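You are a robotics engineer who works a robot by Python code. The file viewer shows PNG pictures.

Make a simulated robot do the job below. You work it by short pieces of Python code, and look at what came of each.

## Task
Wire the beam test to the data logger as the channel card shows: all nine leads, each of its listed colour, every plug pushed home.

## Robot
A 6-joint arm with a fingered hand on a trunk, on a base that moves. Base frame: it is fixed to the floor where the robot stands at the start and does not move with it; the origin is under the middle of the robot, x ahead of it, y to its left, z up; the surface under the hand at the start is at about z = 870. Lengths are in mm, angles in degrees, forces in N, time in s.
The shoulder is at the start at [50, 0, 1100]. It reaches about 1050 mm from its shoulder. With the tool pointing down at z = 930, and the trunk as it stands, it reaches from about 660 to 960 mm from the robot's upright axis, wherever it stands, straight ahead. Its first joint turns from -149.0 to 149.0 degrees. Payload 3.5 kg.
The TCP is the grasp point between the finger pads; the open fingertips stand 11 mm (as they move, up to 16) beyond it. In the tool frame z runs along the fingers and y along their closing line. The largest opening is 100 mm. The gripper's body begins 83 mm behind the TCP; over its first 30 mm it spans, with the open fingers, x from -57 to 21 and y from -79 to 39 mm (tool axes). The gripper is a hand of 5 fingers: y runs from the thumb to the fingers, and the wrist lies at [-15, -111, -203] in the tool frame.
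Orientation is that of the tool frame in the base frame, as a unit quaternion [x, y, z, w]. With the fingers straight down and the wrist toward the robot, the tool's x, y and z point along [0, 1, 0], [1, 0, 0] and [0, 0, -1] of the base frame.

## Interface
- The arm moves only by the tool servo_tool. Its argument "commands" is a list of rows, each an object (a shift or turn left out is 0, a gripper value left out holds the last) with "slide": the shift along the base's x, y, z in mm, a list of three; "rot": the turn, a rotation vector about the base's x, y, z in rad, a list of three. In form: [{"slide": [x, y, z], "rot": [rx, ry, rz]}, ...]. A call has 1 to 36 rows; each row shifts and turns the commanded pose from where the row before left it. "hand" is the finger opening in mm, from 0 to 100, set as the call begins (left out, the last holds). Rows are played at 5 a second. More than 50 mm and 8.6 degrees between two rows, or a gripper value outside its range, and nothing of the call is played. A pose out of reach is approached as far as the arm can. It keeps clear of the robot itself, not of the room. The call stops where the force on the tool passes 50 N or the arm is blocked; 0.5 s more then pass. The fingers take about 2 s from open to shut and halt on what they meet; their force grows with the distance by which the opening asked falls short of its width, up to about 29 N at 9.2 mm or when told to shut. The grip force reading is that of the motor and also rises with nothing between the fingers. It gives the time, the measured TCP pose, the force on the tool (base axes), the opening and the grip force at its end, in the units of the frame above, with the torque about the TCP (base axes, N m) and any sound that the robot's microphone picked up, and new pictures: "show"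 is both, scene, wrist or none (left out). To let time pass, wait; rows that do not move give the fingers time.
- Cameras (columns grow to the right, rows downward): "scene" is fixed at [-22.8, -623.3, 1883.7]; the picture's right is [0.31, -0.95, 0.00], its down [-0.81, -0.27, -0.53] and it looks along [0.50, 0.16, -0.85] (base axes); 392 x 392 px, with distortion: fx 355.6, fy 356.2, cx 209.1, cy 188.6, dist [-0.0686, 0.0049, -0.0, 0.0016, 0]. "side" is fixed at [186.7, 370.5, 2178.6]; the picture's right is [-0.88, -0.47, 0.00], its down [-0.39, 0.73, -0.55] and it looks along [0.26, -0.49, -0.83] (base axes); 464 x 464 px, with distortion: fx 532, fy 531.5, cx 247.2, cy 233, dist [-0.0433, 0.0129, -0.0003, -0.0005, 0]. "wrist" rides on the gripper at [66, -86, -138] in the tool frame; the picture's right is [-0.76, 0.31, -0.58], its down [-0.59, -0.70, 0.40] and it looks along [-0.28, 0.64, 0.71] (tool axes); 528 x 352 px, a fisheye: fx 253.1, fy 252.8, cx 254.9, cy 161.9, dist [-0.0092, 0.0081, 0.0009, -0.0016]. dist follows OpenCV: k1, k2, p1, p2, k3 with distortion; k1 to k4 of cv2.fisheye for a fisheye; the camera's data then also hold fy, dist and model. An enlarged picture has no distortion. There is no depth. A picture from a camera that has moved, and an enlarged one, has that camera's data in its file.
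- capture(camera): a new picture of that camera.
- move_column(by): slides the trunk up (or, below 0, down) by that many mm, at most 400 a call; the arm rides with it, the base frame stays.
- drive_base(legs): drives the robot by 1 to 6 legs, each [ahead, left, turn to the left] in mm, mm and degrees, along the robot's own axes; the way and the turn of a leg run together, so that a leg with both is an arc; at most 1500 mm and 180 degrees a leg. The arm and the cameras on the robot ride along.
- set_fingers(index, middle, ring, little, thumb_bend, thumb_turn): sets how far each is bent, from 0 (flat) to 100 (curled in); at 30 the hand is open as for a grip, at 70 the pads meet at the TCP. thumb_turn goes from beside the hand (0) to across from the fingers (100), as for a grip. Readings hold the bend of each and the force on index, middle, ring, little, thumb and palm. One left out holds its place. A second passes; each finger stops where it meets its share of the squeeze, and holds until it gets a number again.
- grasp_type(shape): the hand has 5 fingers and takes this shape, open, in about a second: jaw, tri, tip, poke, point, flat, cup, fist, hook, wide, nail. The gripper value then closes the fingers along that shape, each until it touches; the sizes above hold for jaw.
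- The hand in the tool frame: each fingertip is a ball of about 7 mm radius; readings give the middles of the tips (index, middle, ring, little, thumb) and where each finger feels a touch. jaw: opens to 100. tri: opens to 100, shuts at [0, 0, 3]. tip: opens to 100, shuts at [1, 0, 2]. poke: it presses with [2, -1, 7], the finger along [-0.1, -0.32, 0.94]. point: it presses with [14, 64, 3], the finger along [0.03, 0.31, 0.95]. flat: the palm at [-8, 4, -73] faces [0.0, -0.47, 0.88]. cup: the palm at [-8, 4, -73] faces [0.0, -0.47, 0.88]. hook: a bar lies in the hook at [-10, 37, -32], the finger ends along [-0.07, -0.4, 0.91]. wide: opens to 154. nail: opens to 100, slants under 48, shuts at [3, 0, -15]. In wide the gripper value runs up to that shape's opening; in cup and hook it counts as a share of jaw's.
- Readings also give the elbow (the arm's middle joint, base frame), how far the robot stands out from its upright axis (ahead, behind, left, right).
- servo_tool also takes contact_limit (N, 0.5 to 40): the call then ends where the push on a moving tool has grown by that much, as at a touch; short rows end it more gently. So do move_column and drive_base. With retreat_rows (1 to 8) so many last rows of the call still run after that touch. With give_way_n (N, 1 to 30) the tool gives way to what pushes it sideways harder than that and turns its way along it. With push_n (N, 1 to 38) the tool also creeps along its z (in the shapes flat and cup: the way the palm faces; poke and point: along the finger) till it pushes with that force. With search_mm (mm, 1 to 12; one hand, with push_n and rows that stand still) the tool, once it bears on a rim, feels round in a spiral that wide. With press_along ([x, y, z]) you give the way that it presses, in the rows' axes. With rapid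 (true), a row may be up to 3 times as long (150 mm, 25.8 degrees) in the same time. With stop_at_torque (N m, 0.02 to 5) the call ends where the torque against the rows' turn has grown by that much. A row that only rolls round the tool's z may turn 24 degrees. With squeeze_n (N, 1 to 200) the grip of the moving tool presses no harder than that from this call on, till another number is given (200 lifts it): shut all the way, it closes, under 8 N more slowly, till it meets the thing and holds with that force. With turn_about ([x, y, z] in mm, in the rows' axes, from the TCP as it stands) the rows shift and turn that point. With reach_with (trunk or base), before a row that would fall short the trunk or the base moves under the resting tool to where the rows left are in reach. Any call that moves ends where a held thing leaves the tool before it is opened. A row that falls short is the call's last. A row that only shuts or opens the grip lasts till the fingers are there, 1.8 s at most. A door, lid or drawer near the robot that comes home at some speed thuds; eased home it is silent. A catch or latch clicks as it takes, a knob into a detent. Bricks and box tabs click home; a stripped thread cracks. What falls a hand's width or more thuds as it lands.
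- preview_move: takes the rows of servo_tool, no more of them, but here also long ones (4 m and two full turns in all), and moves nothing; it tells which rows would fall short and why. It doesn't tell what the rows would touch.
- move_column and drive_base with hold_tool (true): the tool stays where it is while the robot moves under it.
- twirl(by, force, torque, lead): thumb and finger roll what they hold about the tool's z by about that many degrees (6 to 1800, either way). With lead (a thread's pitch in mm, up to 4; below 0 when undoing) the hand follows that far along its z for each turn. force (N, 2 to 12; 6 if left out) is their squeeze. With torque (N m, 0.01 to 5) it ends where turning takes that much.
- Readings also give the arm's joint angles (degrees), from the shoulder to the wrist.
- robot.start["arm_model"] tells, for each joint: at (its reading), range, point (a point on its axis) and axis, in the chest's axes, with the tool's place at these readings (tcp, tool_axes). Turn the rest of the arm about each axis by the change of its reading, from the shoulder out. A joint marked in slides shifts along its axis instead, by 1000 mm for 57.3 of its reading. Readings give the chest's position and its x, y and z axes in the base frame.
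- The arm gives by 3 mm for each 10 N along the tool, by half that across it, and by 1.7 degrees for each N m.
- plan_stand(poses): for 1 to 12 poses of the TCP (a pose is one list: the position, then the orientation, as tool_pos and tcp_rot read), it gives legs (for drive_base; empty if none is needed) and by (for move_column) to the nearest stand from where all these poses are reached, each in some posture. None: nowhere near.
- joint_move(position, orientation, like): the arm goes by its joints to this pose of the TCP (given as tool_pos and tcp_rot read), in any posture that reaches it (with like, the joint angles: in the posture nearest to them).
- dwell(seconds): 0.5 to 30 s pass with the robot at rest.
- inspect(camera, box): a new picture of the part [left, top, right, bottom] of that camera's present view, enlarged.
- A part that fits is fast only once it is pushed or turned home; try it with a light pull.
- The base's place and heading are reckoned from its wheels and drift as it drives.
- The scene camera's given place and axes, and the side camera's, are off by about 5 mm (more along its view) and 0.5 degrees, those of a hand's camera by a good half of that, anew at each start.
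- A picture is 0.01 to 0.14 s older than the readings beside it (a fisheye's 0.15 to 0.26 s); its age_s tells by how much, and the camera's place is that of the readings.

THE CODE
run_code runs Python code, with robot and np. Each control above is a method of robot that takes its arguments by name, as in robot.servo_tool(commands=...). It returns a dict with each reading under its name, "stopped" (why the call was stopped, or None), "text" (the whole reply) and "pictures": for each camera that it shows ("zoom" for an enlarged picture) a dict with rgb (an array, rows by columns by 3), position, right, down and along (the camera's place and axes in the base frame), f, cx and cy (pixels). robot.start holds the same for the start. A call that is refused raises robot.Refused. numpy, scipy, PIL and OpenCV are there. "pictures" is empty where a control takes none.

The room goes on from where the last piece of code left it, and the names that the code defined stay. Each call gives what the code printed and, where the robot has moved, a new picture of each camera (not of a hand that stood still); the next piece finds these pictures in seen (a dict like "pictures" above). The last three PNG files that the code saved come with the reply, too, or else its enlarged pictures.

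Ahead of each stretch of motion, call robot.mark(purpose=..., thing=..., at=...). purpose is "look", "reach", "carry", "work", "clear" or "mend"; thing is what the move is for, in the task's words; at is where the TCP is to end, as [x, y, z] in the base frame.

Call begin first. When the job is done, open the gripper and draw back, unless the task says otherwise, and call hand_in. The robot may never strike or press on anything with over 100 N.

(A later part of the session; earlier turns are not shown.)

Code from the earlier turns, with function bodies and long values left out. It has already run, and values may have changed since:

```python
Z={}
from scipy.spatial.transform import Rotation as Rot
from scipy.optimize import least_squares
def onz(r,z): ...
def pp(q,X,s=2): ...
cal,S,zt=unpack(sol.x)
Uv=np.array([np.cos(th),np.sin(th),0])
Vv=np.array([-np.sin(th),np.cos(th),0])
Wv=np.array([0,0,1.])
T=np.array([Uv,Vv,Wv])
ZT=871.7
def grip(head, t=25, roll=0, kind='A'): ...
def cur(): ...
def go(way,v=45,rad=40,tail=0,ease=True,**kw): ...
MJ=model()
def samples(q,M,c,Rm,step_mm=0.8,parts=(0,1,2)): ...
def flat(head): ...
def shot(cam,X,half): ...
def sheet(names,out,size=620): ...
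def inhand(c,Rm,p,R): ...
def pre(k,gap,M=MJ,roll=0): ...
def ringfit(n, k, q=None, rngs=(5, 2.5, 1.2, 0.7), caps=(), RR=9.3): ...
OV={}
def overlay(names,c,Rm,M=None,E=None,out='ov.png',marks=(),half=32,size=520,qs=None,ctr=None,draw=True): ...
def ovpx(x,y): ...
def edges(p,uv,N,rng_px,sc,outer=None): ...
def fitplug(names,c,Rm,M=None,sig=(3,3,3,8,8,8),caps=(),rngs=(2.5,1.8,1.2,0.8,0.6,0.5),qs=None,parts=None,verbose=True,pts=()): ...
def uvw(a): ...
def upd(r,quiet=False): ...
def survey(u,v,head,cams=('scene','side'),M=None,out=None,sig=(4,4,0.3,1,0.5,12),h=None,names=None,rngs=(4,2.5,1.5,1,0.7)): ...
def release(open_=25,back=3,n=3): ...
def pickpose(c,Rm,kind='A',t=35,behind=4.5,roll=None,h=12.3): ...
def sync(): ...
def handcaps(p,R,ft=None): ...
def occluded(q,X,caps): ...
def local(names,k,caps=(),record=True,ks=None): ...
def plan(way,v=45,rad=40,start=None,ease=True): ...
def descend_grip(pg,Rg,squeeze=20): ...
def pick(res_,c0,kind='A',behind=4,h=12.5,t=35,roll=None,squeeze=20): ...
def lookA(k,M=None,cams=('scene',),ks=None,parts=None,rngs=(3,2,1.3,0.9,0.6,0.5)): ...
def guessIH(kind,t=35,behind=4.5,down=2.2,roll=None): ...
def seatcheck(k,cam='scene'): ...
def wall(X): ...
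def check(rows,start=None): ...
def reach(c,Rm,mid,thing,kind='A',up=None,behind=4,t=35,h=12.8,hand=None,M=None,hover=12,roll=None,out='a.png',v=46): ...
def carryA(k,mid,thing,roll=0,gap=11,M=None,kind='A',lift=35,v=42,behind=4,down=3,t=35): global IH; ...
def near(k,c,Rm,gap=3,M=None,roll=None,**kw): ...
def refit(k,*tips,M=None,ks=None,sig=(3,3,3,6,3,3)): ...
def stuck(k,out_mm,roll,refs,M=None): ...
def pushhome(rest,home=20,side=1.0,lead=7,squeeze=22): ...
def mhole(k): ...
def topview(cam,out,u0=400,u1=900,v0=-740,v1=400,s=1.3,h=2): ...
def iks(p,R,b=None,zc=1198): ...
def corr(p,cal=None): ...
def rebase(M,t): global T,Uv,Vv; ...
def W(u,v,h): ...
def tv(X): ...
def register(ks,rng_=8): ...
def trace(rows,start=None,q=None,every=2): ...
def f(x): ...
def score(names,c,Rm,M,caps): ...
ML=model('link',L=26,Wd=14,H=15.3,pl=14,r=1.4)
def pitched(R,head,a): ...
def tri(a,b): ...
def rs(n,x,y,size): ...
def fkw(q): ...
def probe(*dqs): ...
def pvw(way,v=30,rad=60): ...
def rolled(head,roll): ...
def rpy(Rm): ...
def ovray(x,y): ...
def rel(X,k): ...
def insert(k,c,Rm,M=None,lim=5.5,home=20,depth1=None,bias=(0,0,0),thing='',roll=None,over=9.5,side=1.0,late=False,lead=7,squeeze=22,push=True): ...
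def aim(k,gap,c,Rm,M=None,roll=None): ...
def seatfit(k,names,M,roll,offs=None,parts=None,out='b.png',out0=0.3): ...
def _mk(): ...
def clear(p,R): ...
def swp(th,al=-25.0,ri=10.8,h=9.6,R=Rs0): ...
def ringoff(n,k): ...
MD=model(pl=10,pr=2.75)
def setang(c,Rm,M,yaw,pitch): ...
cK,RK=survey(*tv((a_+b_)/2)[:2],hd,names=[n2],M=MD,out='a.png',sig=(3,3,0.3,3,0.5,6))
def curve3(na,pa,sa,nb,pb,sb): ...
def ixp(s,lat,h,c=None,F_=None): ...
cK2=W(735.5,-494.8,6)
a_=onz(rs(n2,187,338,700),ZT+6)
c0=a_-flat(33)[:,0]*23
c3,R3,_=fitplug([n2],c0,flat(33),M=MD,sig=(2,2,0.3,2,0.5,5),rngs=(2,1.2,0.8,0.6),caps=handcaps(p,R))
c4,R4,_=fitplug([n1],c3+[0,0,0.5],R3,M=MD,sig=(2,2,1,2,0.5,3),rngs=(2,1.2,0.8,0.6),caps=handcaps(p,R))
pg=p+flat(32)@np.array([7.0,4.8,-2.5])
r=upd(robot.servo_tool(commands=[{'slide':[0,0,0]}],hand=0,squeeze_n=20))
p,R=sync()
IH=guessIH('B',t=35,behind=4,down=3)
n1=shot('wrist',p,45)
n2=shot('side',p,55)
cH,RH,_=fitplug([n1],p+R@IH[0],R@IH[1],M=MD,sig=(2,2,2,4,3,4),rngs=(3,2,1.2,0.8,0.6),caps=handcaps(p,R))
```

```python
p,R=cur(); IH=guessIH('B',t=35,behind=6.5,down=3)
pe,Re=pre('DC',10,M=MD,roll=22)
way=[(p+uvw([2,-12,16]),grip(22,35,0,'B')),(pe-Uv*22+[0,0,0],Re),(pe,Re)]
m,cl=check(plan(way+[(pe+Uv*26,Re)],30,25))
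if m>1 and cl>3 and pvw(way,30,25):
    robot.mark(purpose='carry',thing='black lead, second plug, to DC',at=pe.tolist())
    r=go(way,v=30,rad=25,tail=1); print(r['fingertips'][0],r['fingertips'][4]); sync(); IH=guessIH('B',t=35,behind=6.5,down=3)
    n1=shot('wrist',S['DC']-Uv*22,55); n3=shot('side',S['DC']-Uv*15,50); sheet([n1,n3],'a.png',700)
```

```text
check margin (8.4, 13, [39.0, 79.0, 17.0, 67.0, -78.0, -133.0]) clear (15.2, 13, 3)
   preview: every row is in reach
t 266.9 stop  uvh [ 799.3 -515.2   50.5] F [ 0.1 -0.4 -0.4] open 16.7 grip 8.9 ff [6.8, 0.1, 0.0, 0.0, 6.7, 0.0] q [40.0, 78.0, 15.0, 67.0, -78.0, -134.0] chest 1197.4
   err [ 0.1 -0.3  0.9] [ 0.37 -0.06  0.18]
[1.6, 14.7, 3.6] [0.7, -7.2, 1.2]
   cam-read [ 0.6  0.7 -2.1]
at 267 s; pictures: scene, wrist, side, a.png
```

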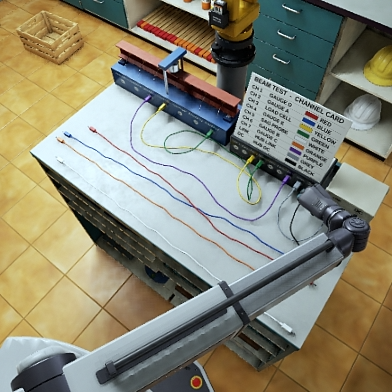

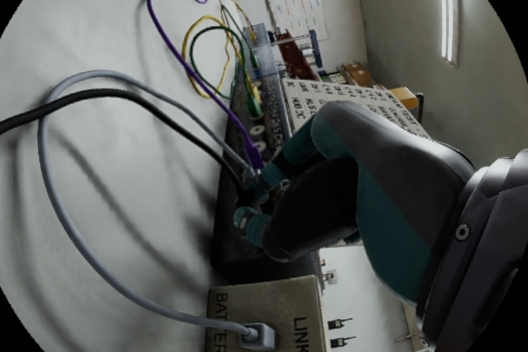

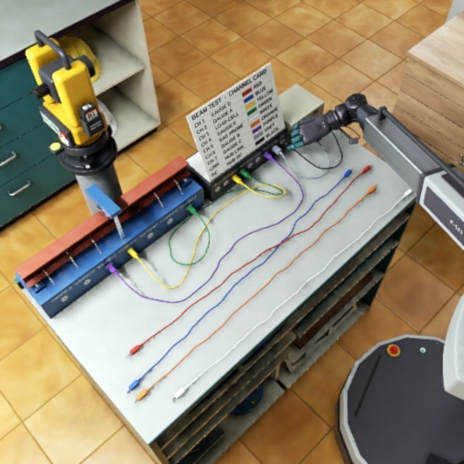

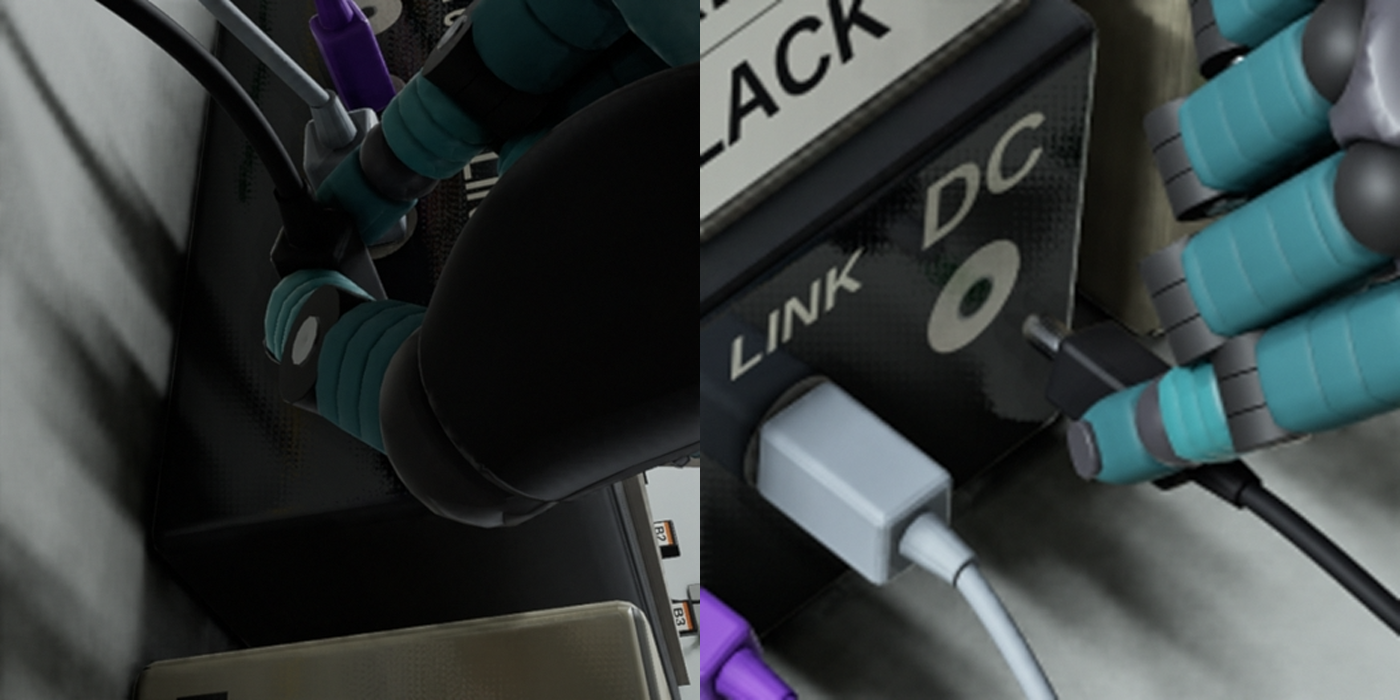

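```python
def bright(n,g=0.55,k=340):
    z=dict(Z[n]); z['rgb']=np.clip((z['rgb']/255.)**g*k,0,255).astype(np.uint8); Z[n+'b']=z; return n+'b'
n1=shot('wrist',S['DC']-Uv*28+Vv*5,38); n2=shot('scene',S['DC']-Uv*15,50); n3=shot('side',S['DC']-Uv*18,40)
n1b=bright(n1,0.5,400); n3b=bright(n3,0.7,300)
sheet([n1b,n2,n3b],'a.png',600)
```

```text
at 267 s; pictures: a.png
```

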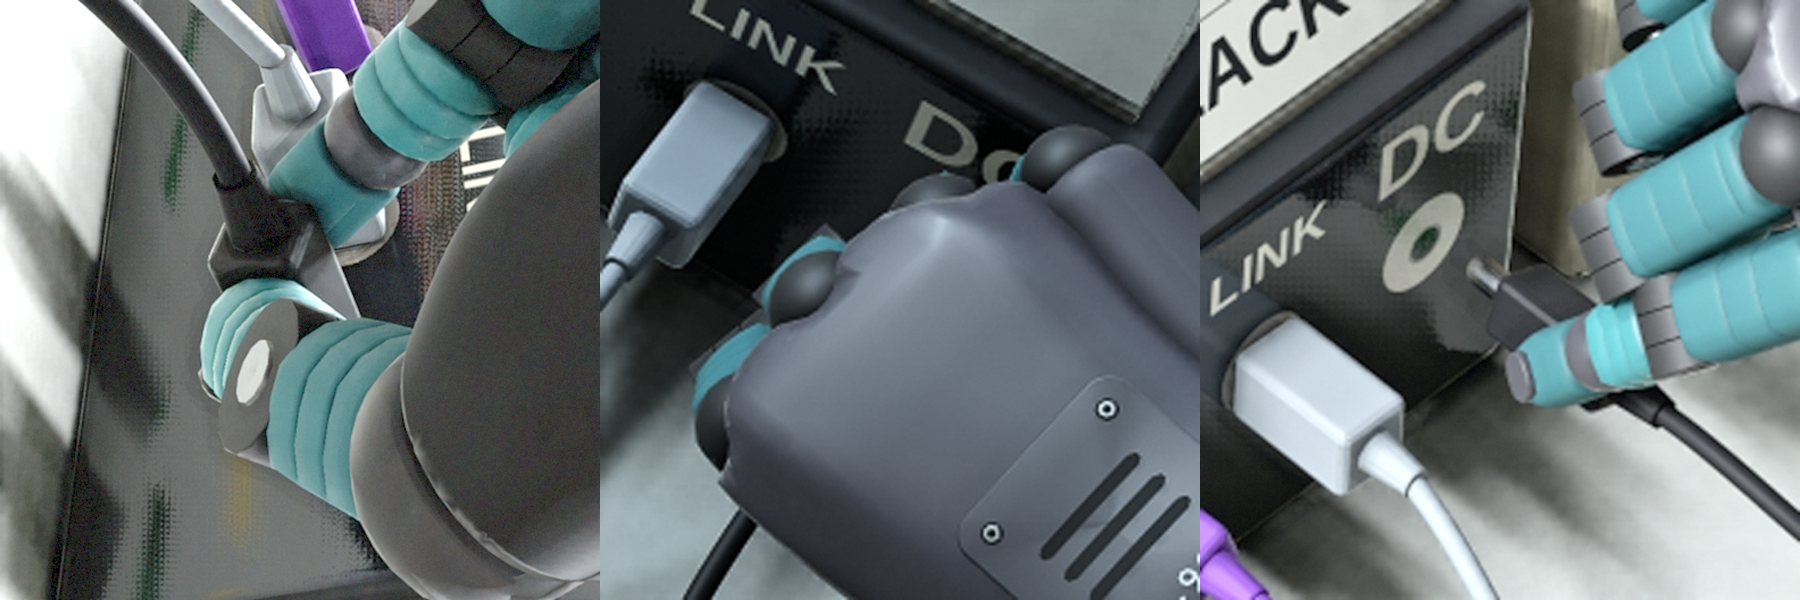

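```python
SEAT={}
def shiftfit(n,items,caps,rngs=(3,2,1.2,0.8)):
    q=corr(Z[n]); x=np.zeros(2)
    for rg in rngs:
        q2=dict(q); q2['cx']+=x[0]; q2['cy']+=x[1]; A=[];b=[]
        for M_,c_,R_ in items:
            X,N,I,sc=samples(q2,M_,c_,R_,step_mm=0.6,parts=(0,2)); Xw=c_+X@R_.T; uv=pp(q2,Xw,1)
            t,ok=edges(Z[n],uv,N,max(rg*sc,1.5),sc); ok&=~occluded(q2,Xw,caps); A.append(N[ok]); b.append(t[ok])
        A=np.concatenate(A); b=np.concatenate(b); so=least_squares(lambda d:(A@d-b)/sc/0.2,np.zeros(2),loss='cauchy'); x=x+so.x
    print('  shift',n,(x/sc).round(2),len(b),np.median(np.abs(so.fun)).round(2)); q['cx']+=x[0]; q['cy']+=x[1]; return q
p,R=cur(); c0=p+R@IH[0]; R0_=R@IH[1]; caps=handcaps(p,R)
cL=S['LINK']+uvw([-14.0,0.4,0.1]); RL=flat(-0.8)@Rot.from_euler('YX',[0.3,91],degrees=True).as_matrix()
qw=shiftfit(n1b,[(ML,cL,RL)],caps+[(c0-R0_[:,0]*45,c0+R0_[:,0]*13,8)])
overlay([n1b],cL,RL,ML,out='a.png',qs={n1b:qw},size=700,half=30,marks=[S['LINK']+9.6*(np.cos(t)*Vv+np.sin(t)*Wv) for t in np.linspace(0,6.28,16)])
qs=local([n3b],'DC'); qs[n1b]=qw
cH,RH,_=fitplug([n1b,n3b],c0,R0_,M=MD,sig=(2,2,2,6,5,5),caps=caps,qs=qs,rngs=(3,2,1.3,0.9,0.6,0.5))
print(rel(cH+RH[:,0]*MD['tip'],'DC'),rpy(RH),inhand(cH,RH,p,R)[0]); overlay([n1b,n3b],cH,RH,MD,out='b.png',qs=qs,size=700,half=26,marks=[S['DC']])
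```

```text
shift wr249b [-0.98 -0.4 ] 34 0.39
  ring si251b DC [0.03 0.17] dr 0.4 72 0.72
  fit [72, 82] med 0.33 dx [ 0.41 -0.87  1.97] [-5.9 -0.  -3.1]
[-9.24 -2.28  0.31] [-2.8 -0.9 16.2] [-3.9   2.94  7.25]
at 267 s; pictures: a.png, b.png
```

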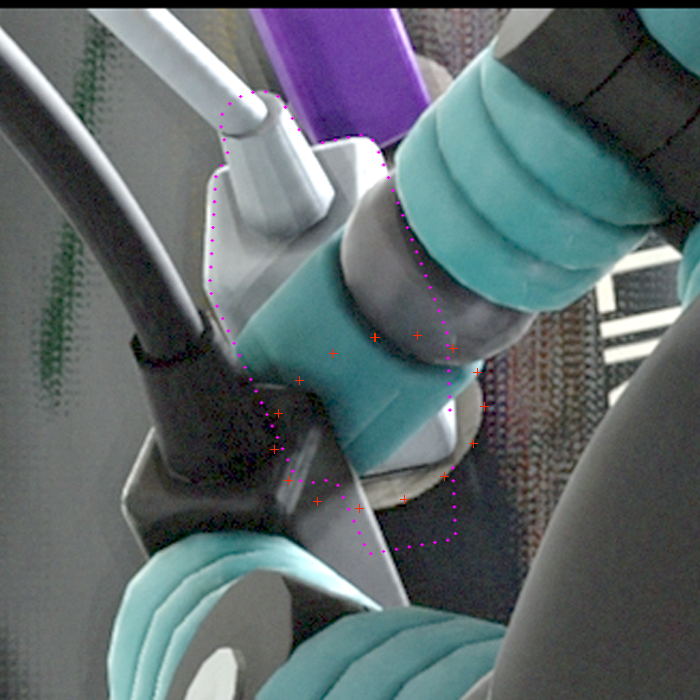

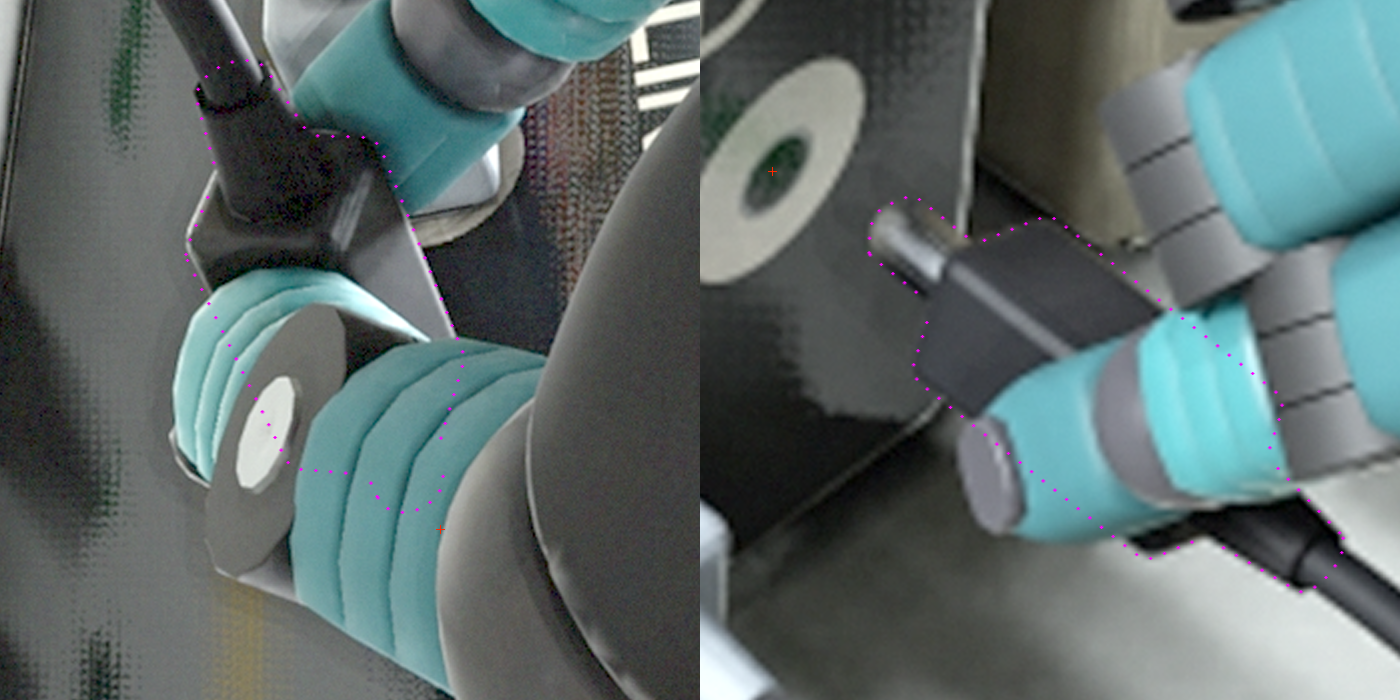

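```python
r=insert('DC',cH,RH,M=MD,thing='black plug, push into DC',over=8.5,side=0,lead=0,lim=6,home=18)
print(r.get('touch')); mhole('DC'); sync()
n1=bright(shot('wrist',S['DC']-Uv*20+Vv*5,38),0.5,400); n3=bright(shot('side',S['DC']-Uv*15,40),0.7,300); sheet([n1,n3],'a.png',700)
```

```text
t 268.8 stop  uvh [ 812.6 -513.4   48.7] F [-3.4  0.7  0. ] open 14.1 grip 19.3 ff [12.7, 0.0, 0.0, 0.0, 11.8, 0.0] q [40.0, 79.0, 16.0, 67.0, -81.0, -136.0] chest 1198.3
[0.8, 14.6, 2.9] [0.5, -6.4, 2.6]
t 270.5 stop  uvh [ 822.5 -514.3   50.5] F [-15.1   2.    0.2] open 9.5 grip 22.2 ff [20.8, 0.1, 0.0, 0.0, 20.2, 0.0] q [40.0, 79.0, 17.0, 67.0, -81.0, -135.0] chest 1197.9
  >> heard: snap
[1.8, 14.3, 2.5] [3.5, -5.8, 2.3] [-0.03, 0.03, 0.06]
[[3.1, 9.7, 2.7], None, None, None, [2.7, -2.1, 1.7]]
   F [-15.1   2.    0.2] M at hole [-49. -56. -57.]
   cam-read [-0.   0.7  1.2]
at 271 s; pictures: scene, wrist, side, a.png
```

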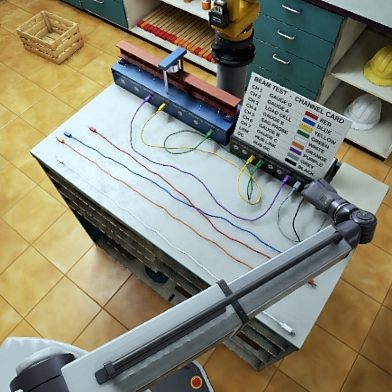

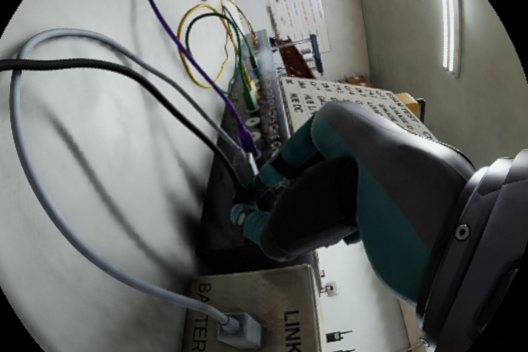

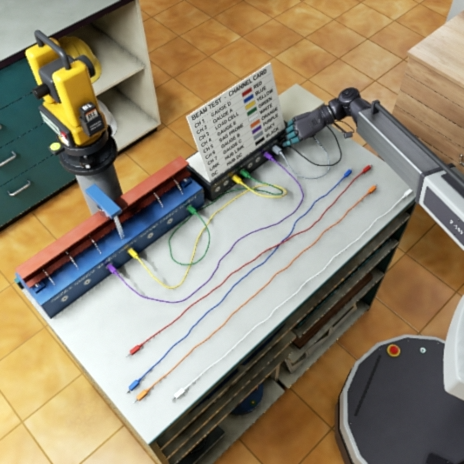

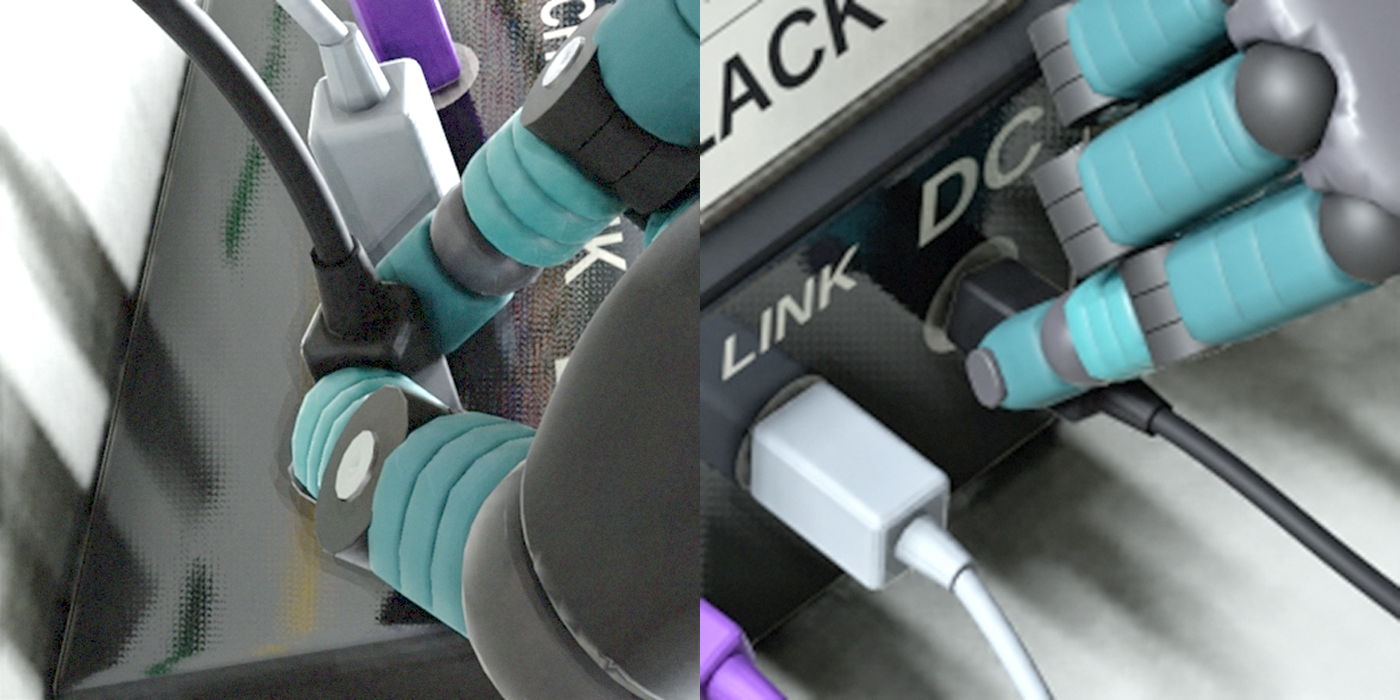

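```python
_=seatfit('DC',[n3],MD,16,offs=[(0.03,0.17)],out='b.png')
topview('side','c.png',u0=420,u1=900,v0=-740,v1=0,s=1.8)
cB,RB=survey(626,-592,-90,cams=('side',),out='a.png'); cR,RR_=survey(592,-648,-90,cams=('side',))
```

```text
fit [72] med 0.2 dx [ 0.19 -0.21  0.26] [3.  3.2 0.6]
DC gap 0.11 [-13.11  -0.27   0.19] [ 1.5 -2.8 19. ]
  fit [160] med 0.24 dx [-2.44 -2.59 -0.04] [ 1.8 -0.1  5.1]
plug [ 623.4 -589.6    6. ] [-84.9   0.2   1.8]
  fit [157] med 0.3 dx [-0.14  0.71 -0.02] [ 1.8 -0.3 -1.9]
plug [ 592.7 -647.9    6. ] [-91.9   0.3   1.8]
at 271 s; pictures: b.png, c.png, a.png
```

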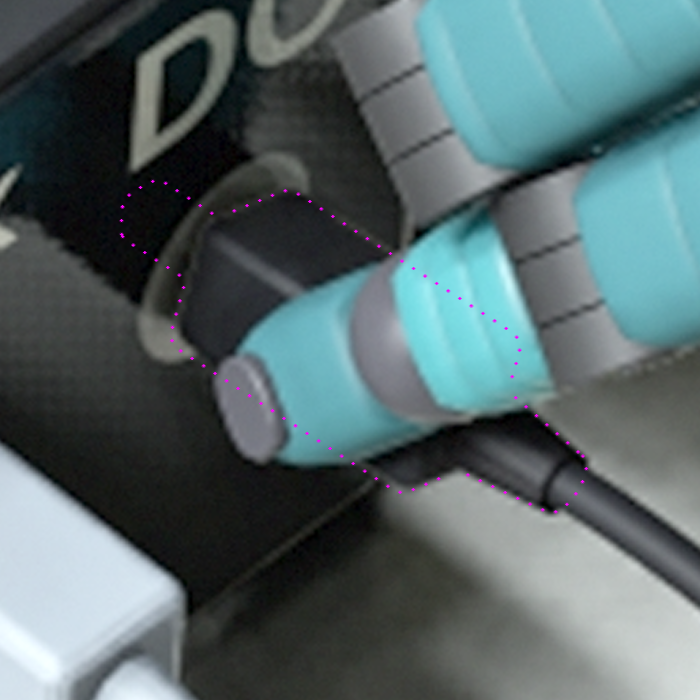

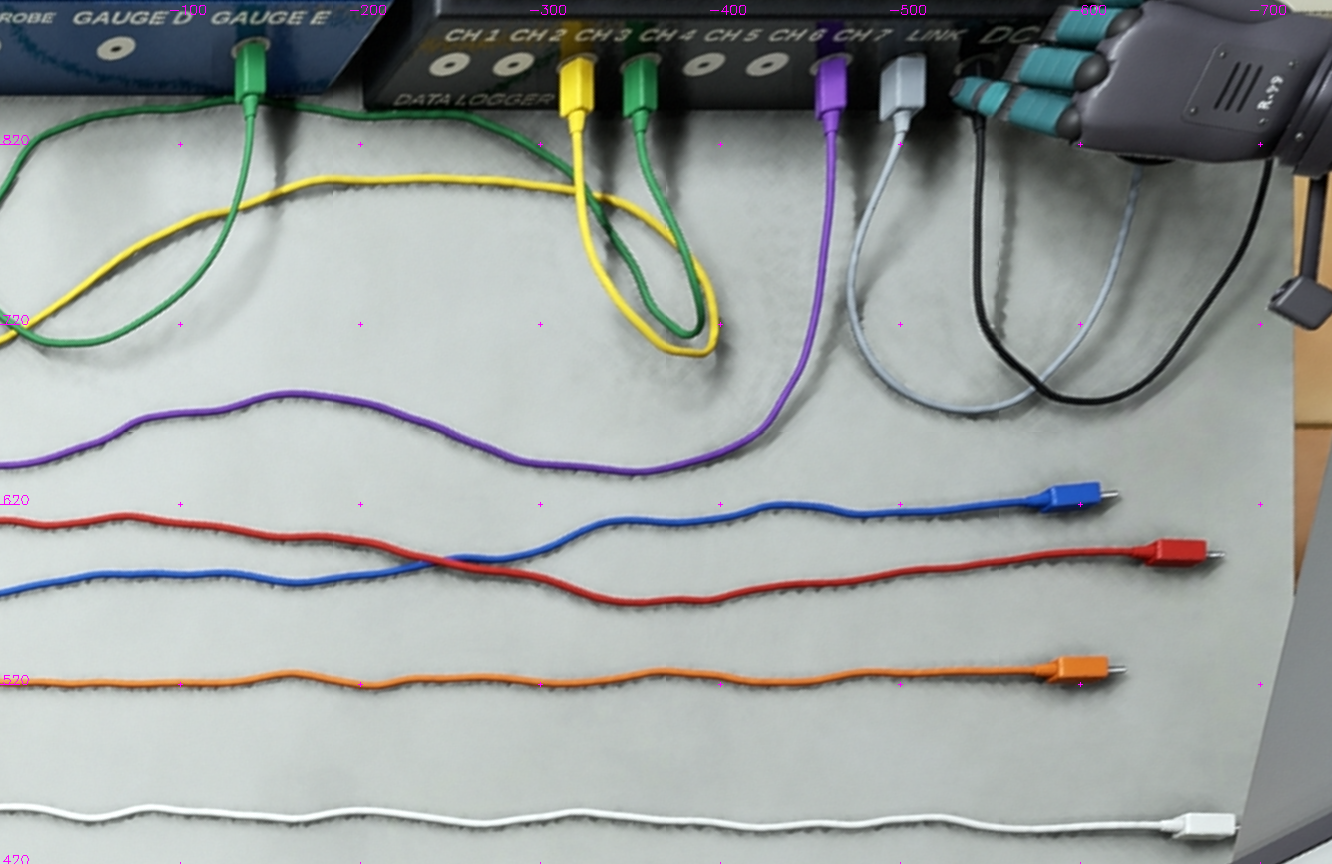

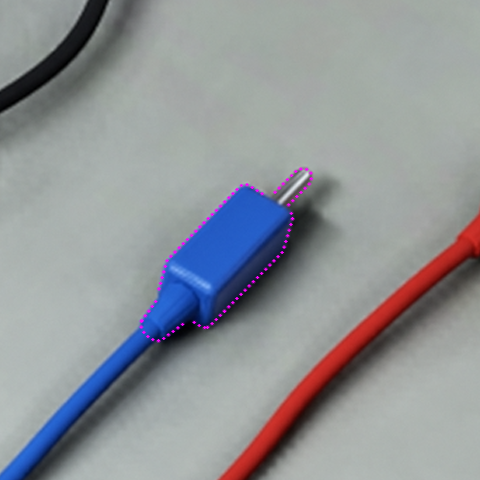

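```python
r=release(23,back=4)
resB=reach(cB,RB,[(W(715,-560,110),grip(-40,35,5,'B'))],'blue lead, right plug',kind='B',up=Wv*45-Uv*18-Vv*10,h=12.8)
for k,M_ in (('DC',MD),('HDC',MD)):
    nA=bright(shot('side',S[k]-Uv*15,45),0.7,300); nB=bright(shot('scene',S[k]-Uv*15,45),0.7,300); _=seatfit(k,[nA,nB],M_,16 if k=='DC' else -20,offs=[(0,0.17),(0.07,0.2)],out='b.png' if k=='DC' else 'c.png')
```

```text
t 271.6 stop  uvh [ 824.2 -515.8   48.2] F [ 0.6 -0.3  0.7] open 24.4 grip 0.0 ff [0.0, 0.0, 0.1, 0.0, 0.0, 0.1] q [40.0, 79.0, 17.0, 67.0, -80.0, -135.0] chest 1197.2
   check margin (6.1, 14, [28.0, 80.0, 2.0, -28.0, -39.0, -13.0]) clear (23.2, 0, 3)
t 275.7 stop  uvh [ 620.5 -584.1   26.7] F [-0.5 -0.8 -0.1] open 22.3 grip 0.1 ff [0.0, 0.0, 0.0, 0.0, 0.1, 0.0] q [28.0, 76.0, 2.0, -30.0, -36.0, -10.0] chest 1197.5
   err [-2.   0.6  1.9] [-0.2   0.01 -0.02]
   cam-read [-0.2  0.6  0.8]
  fit [126] med 0.31 dx [-2.26  1.21 -0.29] [-0.  -0.1 -0.1]
plug [ 624.4 -587.2    5.7] [-85.1   0.1  -0. ]
  fit [123, 126] med 0.17 dx [-0.46 -0.23  0.09] [1.8 0.3 0.8]
DC gap 0.76 [-13.76  -0.25   0.03] [ 0.9 -0.1 17.8]
  fit [133, 127] med 0.3 dx [-0.22  0.17 -0.22] [ 6.7  1.5 -0.5]
HDC gap 0.52 [-13.52   0.09  -0.27] [ -0.9  -1.3 -13.4]
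at 276 s; pictures: scene, wrist, side, a.png, b.png, c.png
```

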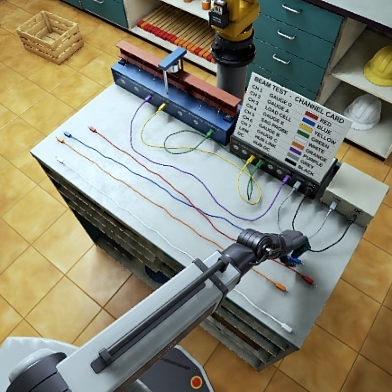

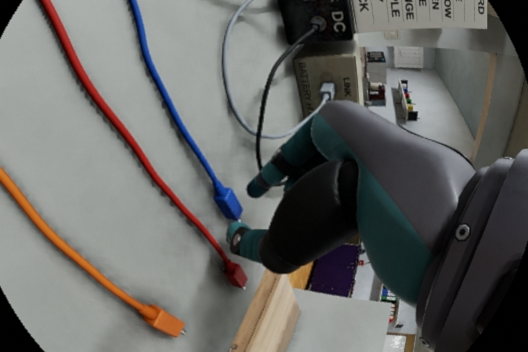

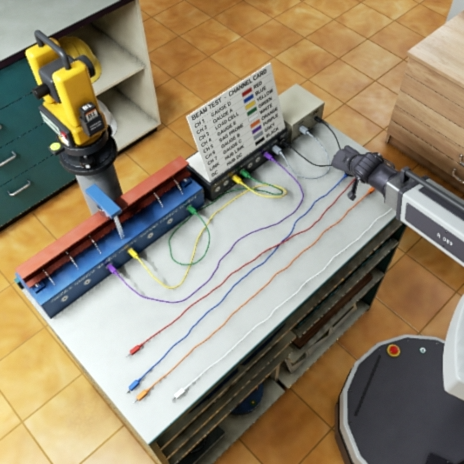

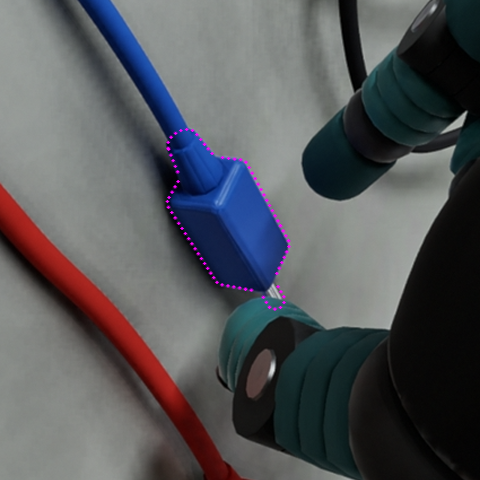

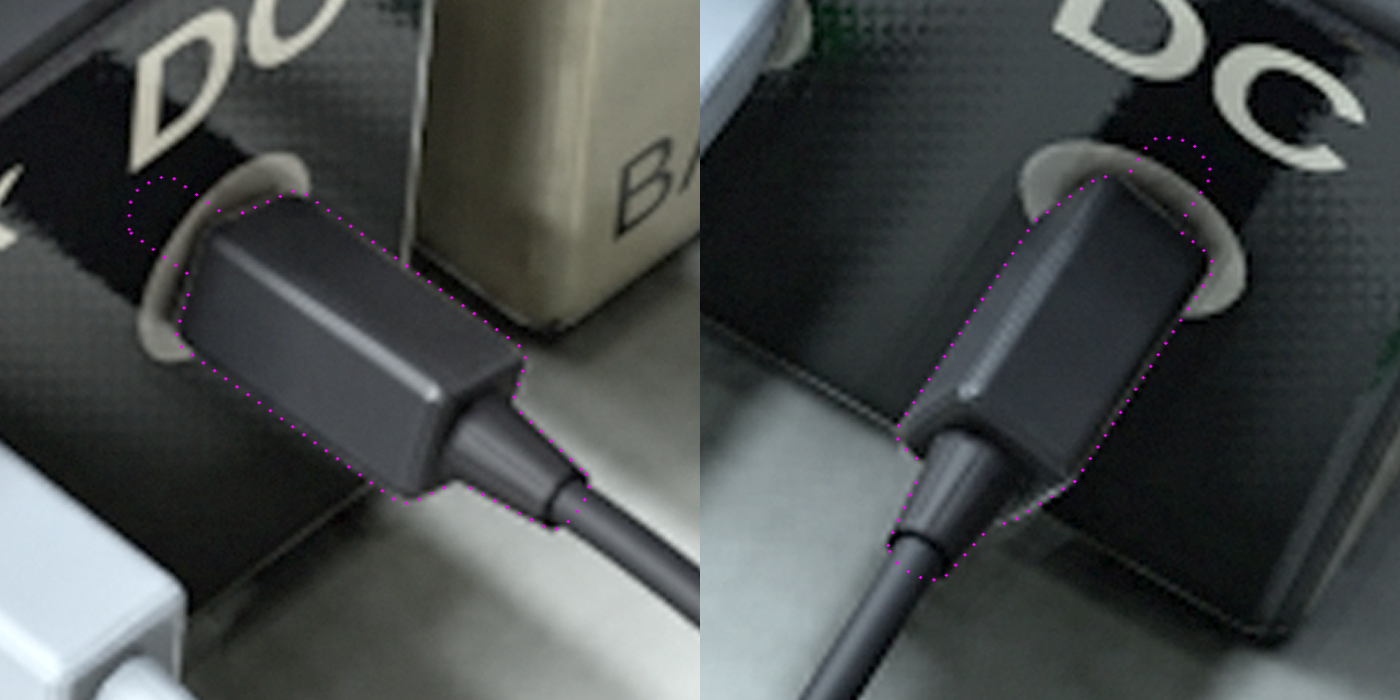

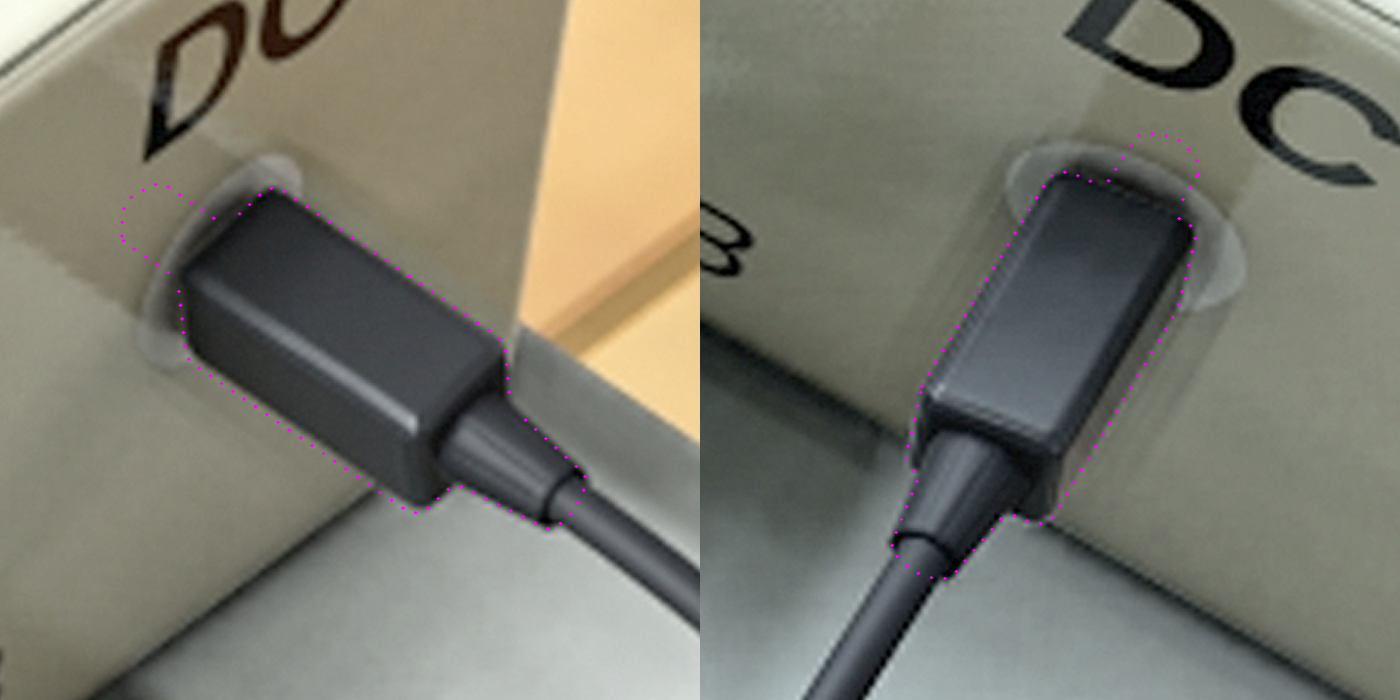

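```python
ok=pick(resB,cB,'B',behind=4.5,h=12.5,squeeze=20); print(ok)
if ok:
    r=carryA('CH2',[(W(690,-440,125),grip(-50,35,-10,'B')),(W(720,-275,110),grip(-10,35,-32,'B'))],'blue lead, right plug, to CH 2',roll=-38,kind='B',behind=4.5,gap=11)
    n1=shot('wrist',S['CH2']-Uv*22,55); n2=shot('scene',S['CH2']-Uv*15,55); n3=shot('side',S['CH2']-Uv*15,55); sheet([n1,n2,n3],'a.png',600)
```

```text
t 277.3 stop stopped in row 4: the force on the tool changed by as much a uvh [ 622.3 -581.9   12.8] F [-0.3 -0.8  0.8] open 22.5 grip 0.1 ff [0.7, 0.1, 0.0, 0.1, 0.0, 0.0] q [28.0, 75.0, 2.0, -31.0, -35.0, -9.0] chest 1197.4
   err [-0.8  0.7 -0.1] [ 0.1   0.2  -0.02]
t 278.6 stop  uvh [ 622.6 -582.2   13.2] F [ 0.8 -0.6  3.6] open 10.8 grip 17.8 ff [13.8, 0.1, 0.1, 0.0, 9.9, 0.1] q [28.0, 75.0, 2.0, -30.0, -35.0, -9.0] chest 1197.5
[[2.0, 11.2, 5.3], None, None, None, [0.6, -2.9, 2.7]] [2.1, 12.5, 3.3] [0.2, -7.7, 2.0]
True
   check margin (6.4, 2, [26.0, 80.0, 2.0, -25.0, -39.0, -17.0]) clear (8.6, 19, 3)
t 283.4 stop  uvh [ 796.7 -259.3   50.5] F [-0.1  0.1 -0.7] open 8.4 grip 9.1 ff [7.5, 0.0, 0.0, 0.1, 7.4, 0.1] q [4.0, 84.0, 12.0, -6.0, -57.0, -96.0] chest 1198.0
   err [ 0.4 -0.6 -0.8] [ 0.01 -0.01 -0.21]
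[[0.4, 8.6, 3.5], None, None, None, [1.1, -2.9, 2.6]] [1.2, 13.1, 2.4] [1.4, -9.6, 1.9]
   cam-read [-0.5  0.8  0.7]
at 283 s; pictures: scene, wrist, side, a.png
```

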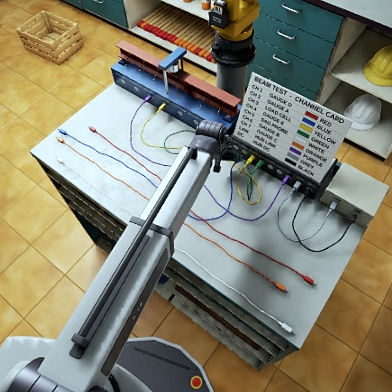

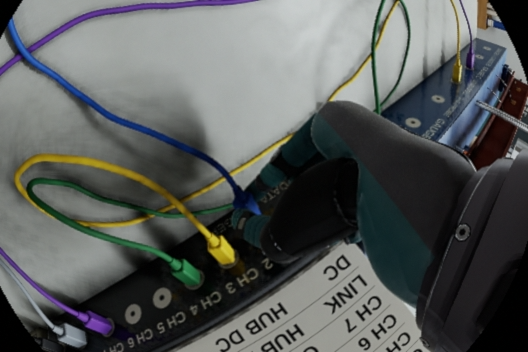

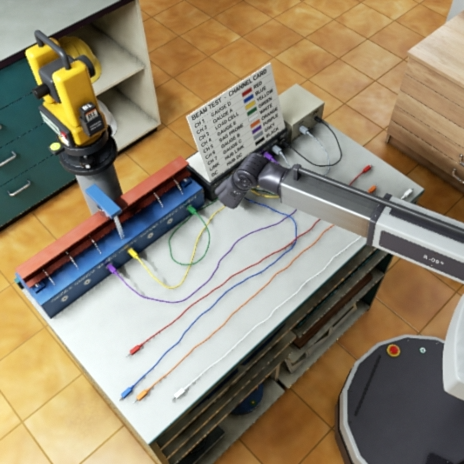

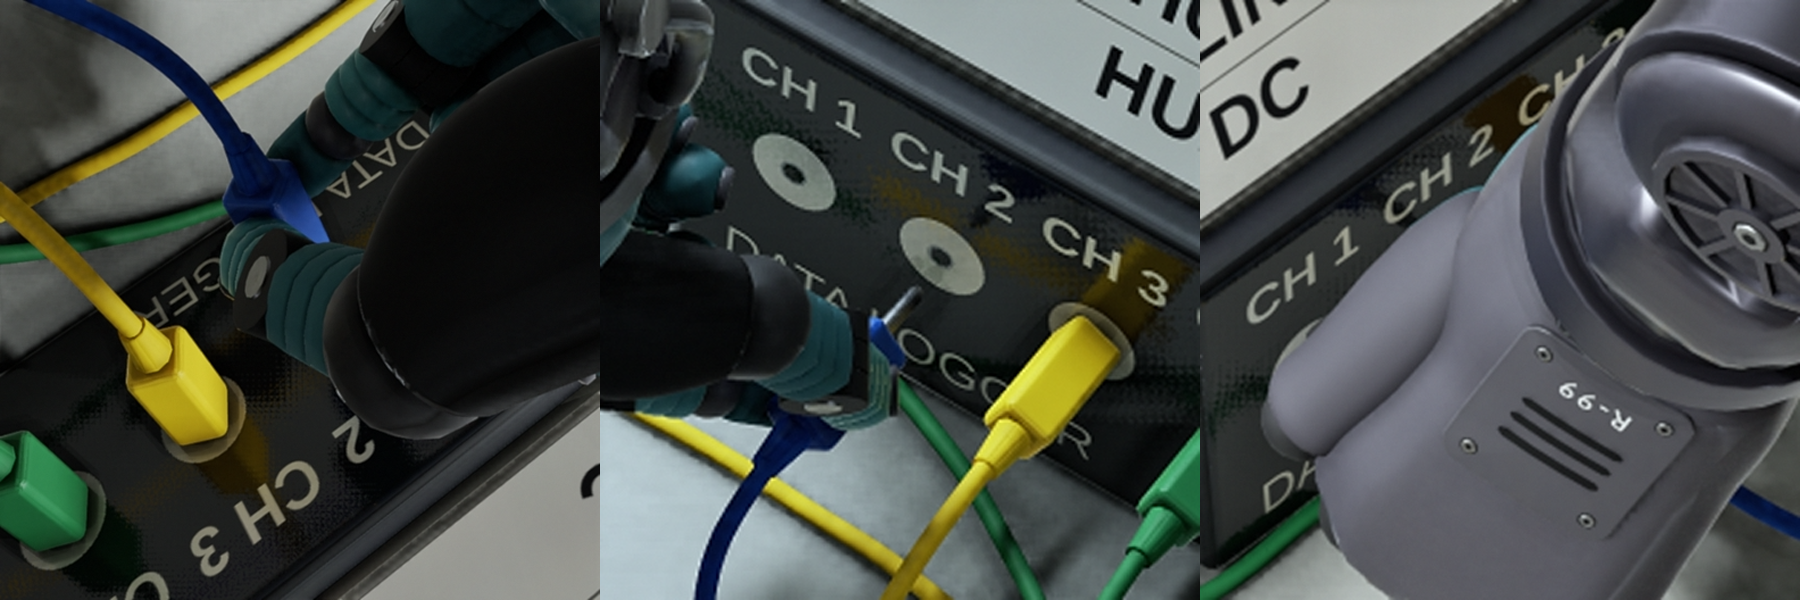

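```python
SEAT.update({'CH3':(MJ,8.6),'CH4':(MJ,8.5),'CH7':(MJ,-21.4),'E':(MJ,2.5),'LOAD':(MJ,-4.6),'C':(MJ,0.5)})
def seated(k): M_,ro=SEAT[k]; return (M_,S[k]-Uv*13.6,rolled(0,ro))
def measure2(k,nw,others,refs=(),rings=(),M=None,sig=(2,2,2,8,6,6),rngs=(3,2,1.3,0.9,0.6,0.5),pts=(),parts=None):
    global IH
    M=M or MJ; p,R=cur(); caps=handcaps(p,R); c0=p+R@IH[0]; R0_=R@IH[1]
    qs=local(others,k,record=False)
    if refs: qs[nw]=shiftfit(nw,[seated(kk) for kk in refs],caps+[(c0-R0_[:,0]*45,c0+R0_[:,0]*13,8)])
    else: qs.update(local([nw],k,ks={nw:list(rings)},record=False))
    names=[nw]+others
    c,Rm,_=fitplug(names,c0,R0_,M=M,sig=sig,caps=caps,qs=qs,rngs=rngs,pts=pts,parts=parts); tip=c+Rm[:,0]*M['tip']; IH=inhand(c,Rm,p,R)
    print('tip - socket',rel(tip,k),'yaw/pitch/roll',rpy(Rm),'in hand',IH[0].round(1))
    overlay(names,c,Rm,M,out='b.png',qs=qs,marks=[S[k]]+[S[kk]+9.6*(np.cos(t)*Vv+np.sin(t)*Wv) for kk in refs for t in np.linspace(0,6.28,9)],ctr=tip-Uv*14,half=32,size=700 if len(names)<3 else 560)
    return c,Rm
n1b=bright(n1,0.65,330); n2b=bright(n2,0.75,300)
cH,RH=measure2('CH2',n1b,[n2b],refs=['CH3'])
```

```text
ring sc262b CH2 [0.24 0.26] dr 0.29 72 0.07
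  shift wr261b [ 0.44 -0.58] 79 0.99
  fit [68, 82] med 0.19 dx [ 1.65  1.   -1.42] [-6.7 -0.4 -1.9]
tip - socket [-9.87 -0.8  -0.41] yaw/pitch/roll [ -1.3   1.6 -44.7] in hand [-1.2  3.   9.3]
at 283 s; pictures: b.png
```

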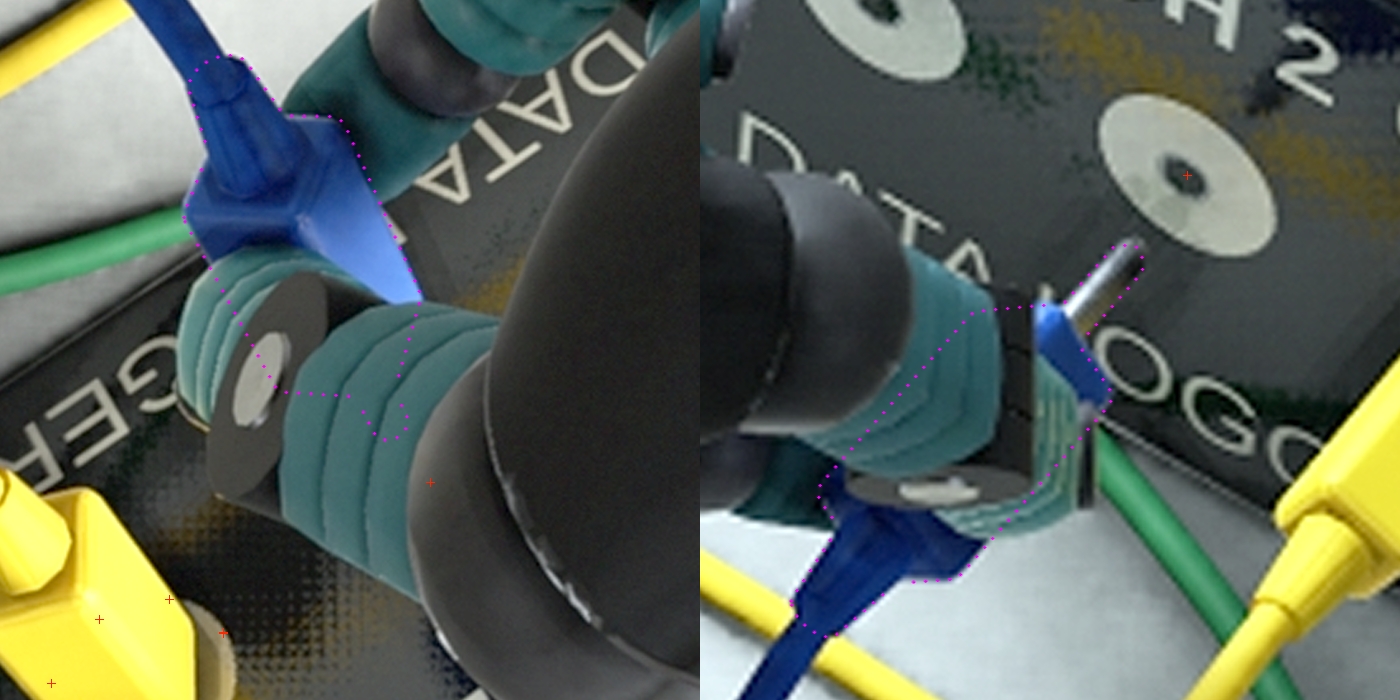

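```python
def wristfix(plugs=(),rings=(),extra=()):
    p,R=cur(); caps=handcaps(p,R); c0=p+R@IH[0]; R0_=R@IH[1]; caps=caps+[(c0-R0_[:,0]*45,c0+R0_[:,0]*13,8)]+list(extra); data=[]
    for k in plugs:
        M_,c_,R_=seated(k); n=shot('wrist',c_,30); n=bright(n,0.8,280); q=corr(Z[n])
        q2=shiftfit(n,[(M_,c_,R_)],caps); sc=q['f']/((c_-q['position'])@q['along']); data.append((q,c_,pp(q2,c_,1),sc,0.2))
    for k in rings:
        n=shot('wrist',S[k],25); x,sc,m,med=ringfit(n,k,rngs=(4,)); q=corr(Z[n]); print('  ring',k,(x[:2]/sc).round(2),m)
        if m>50: data.append((q,S[k],pp(q,S[k],1)+x[:2],sc,0.2))
    def f(d): return np.concatenate([(pp(q,X-d,1)-u)/sc/s_ for q,X,u,sc,s_ in data]+[d/1.5])
    so=least_squares(f,np.zeros(3)); print('  wrist offset',(T@so.x).round(2),'res',(so.fun[:-3]*0.2).round(2)); return so.x
def measure3(k,nw,others,d,M=None,sig=(2,2,2,8,6,6),rngs=(3,2,1.3,0.9,0.6,0.5),pts=(),parts=None,oref=None):
    global IH
    M=M or MJ; p,R=cur(); caps=handcaps(p+d,R); c0=p+d+R@IH[0]; R0_=R@IH[1]
    qs=local(others,k,record=False,ks=None if oref is None else {n:oref for n in others}); q=corr(Z[nw]); q['position']=q['position']+d; qs[nw]=q; names=[nw]+others
    c,Rm,_=fitplug(names,c0,R0_,M=M,sig=sig,caps=caps,qs=qs,rngs=rngs,pts=pts,parts=parts); tip=c+Rm[:,0]*M['tip']; IH=inhand(c,Rm,p+d,R)
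    print('tip - socket',rel(tip,k),'yaw/pitch/roll',rpy(Rm),'in hand',IH[0].round(1))
    overlay(names,c,Rm,M,out='b.png',qs=qs,marks=[S[k]],ctr=tip-Uv*14,half=32,size=700 if len(names)<3 else 560)
    return c,Rm
dW=wristfix(['CH3','CH4'],['CH5','CH6'])
cH,RH=measure3('CH2',n1b,[n2b],dW)
c2,R2,_=fitplug([n1b],cH,RH,sig=(3,3,3,5,5,5),caps=handcaps(*cur()),qs={n1b:OV[n1b][1]},rngs=(1,0.7,0.5)); print('wrist alone',rel(c2+R2[:,0]*27,'CH2'),rpy(R2))
```

```text
shift wr264b [ 0.33 -0.72] 82 1.19
  shift wr265b [ 0.59 -1.01] 109 0.72
  ring CH5 [ 0.74 -0.82] 72
  ring CH6 [ 0.72 -0.97] 72
  wrist offset [-0.14 -0.7   0.54] res [ 0.11 -0.03 -0.04  0.18 -0.11 -0.11  0.02 -0.03]
  ring sc262b CH2 [0.24 0.26] dr 0.29 72 0.07
  fit [63, 78] med 0.22 dx [0.31 1.1  0.02] [0.2 0.  0.1]
tip - socket [-9.65 -0.68 -0.66] yaw/pitch/roll [ -1.2   1.5 -44.5] in hand [-1.5  4.1  9.5]
  fit [62] med 0.16 dx [ 0.99  0.78 -0.53] [ 0.  -1.  -0.5]
wrist alone [-8.65 -0.35 -1.08] [ -0.9   2.6 -44.5]
at 283 s; pictures: b.png
```

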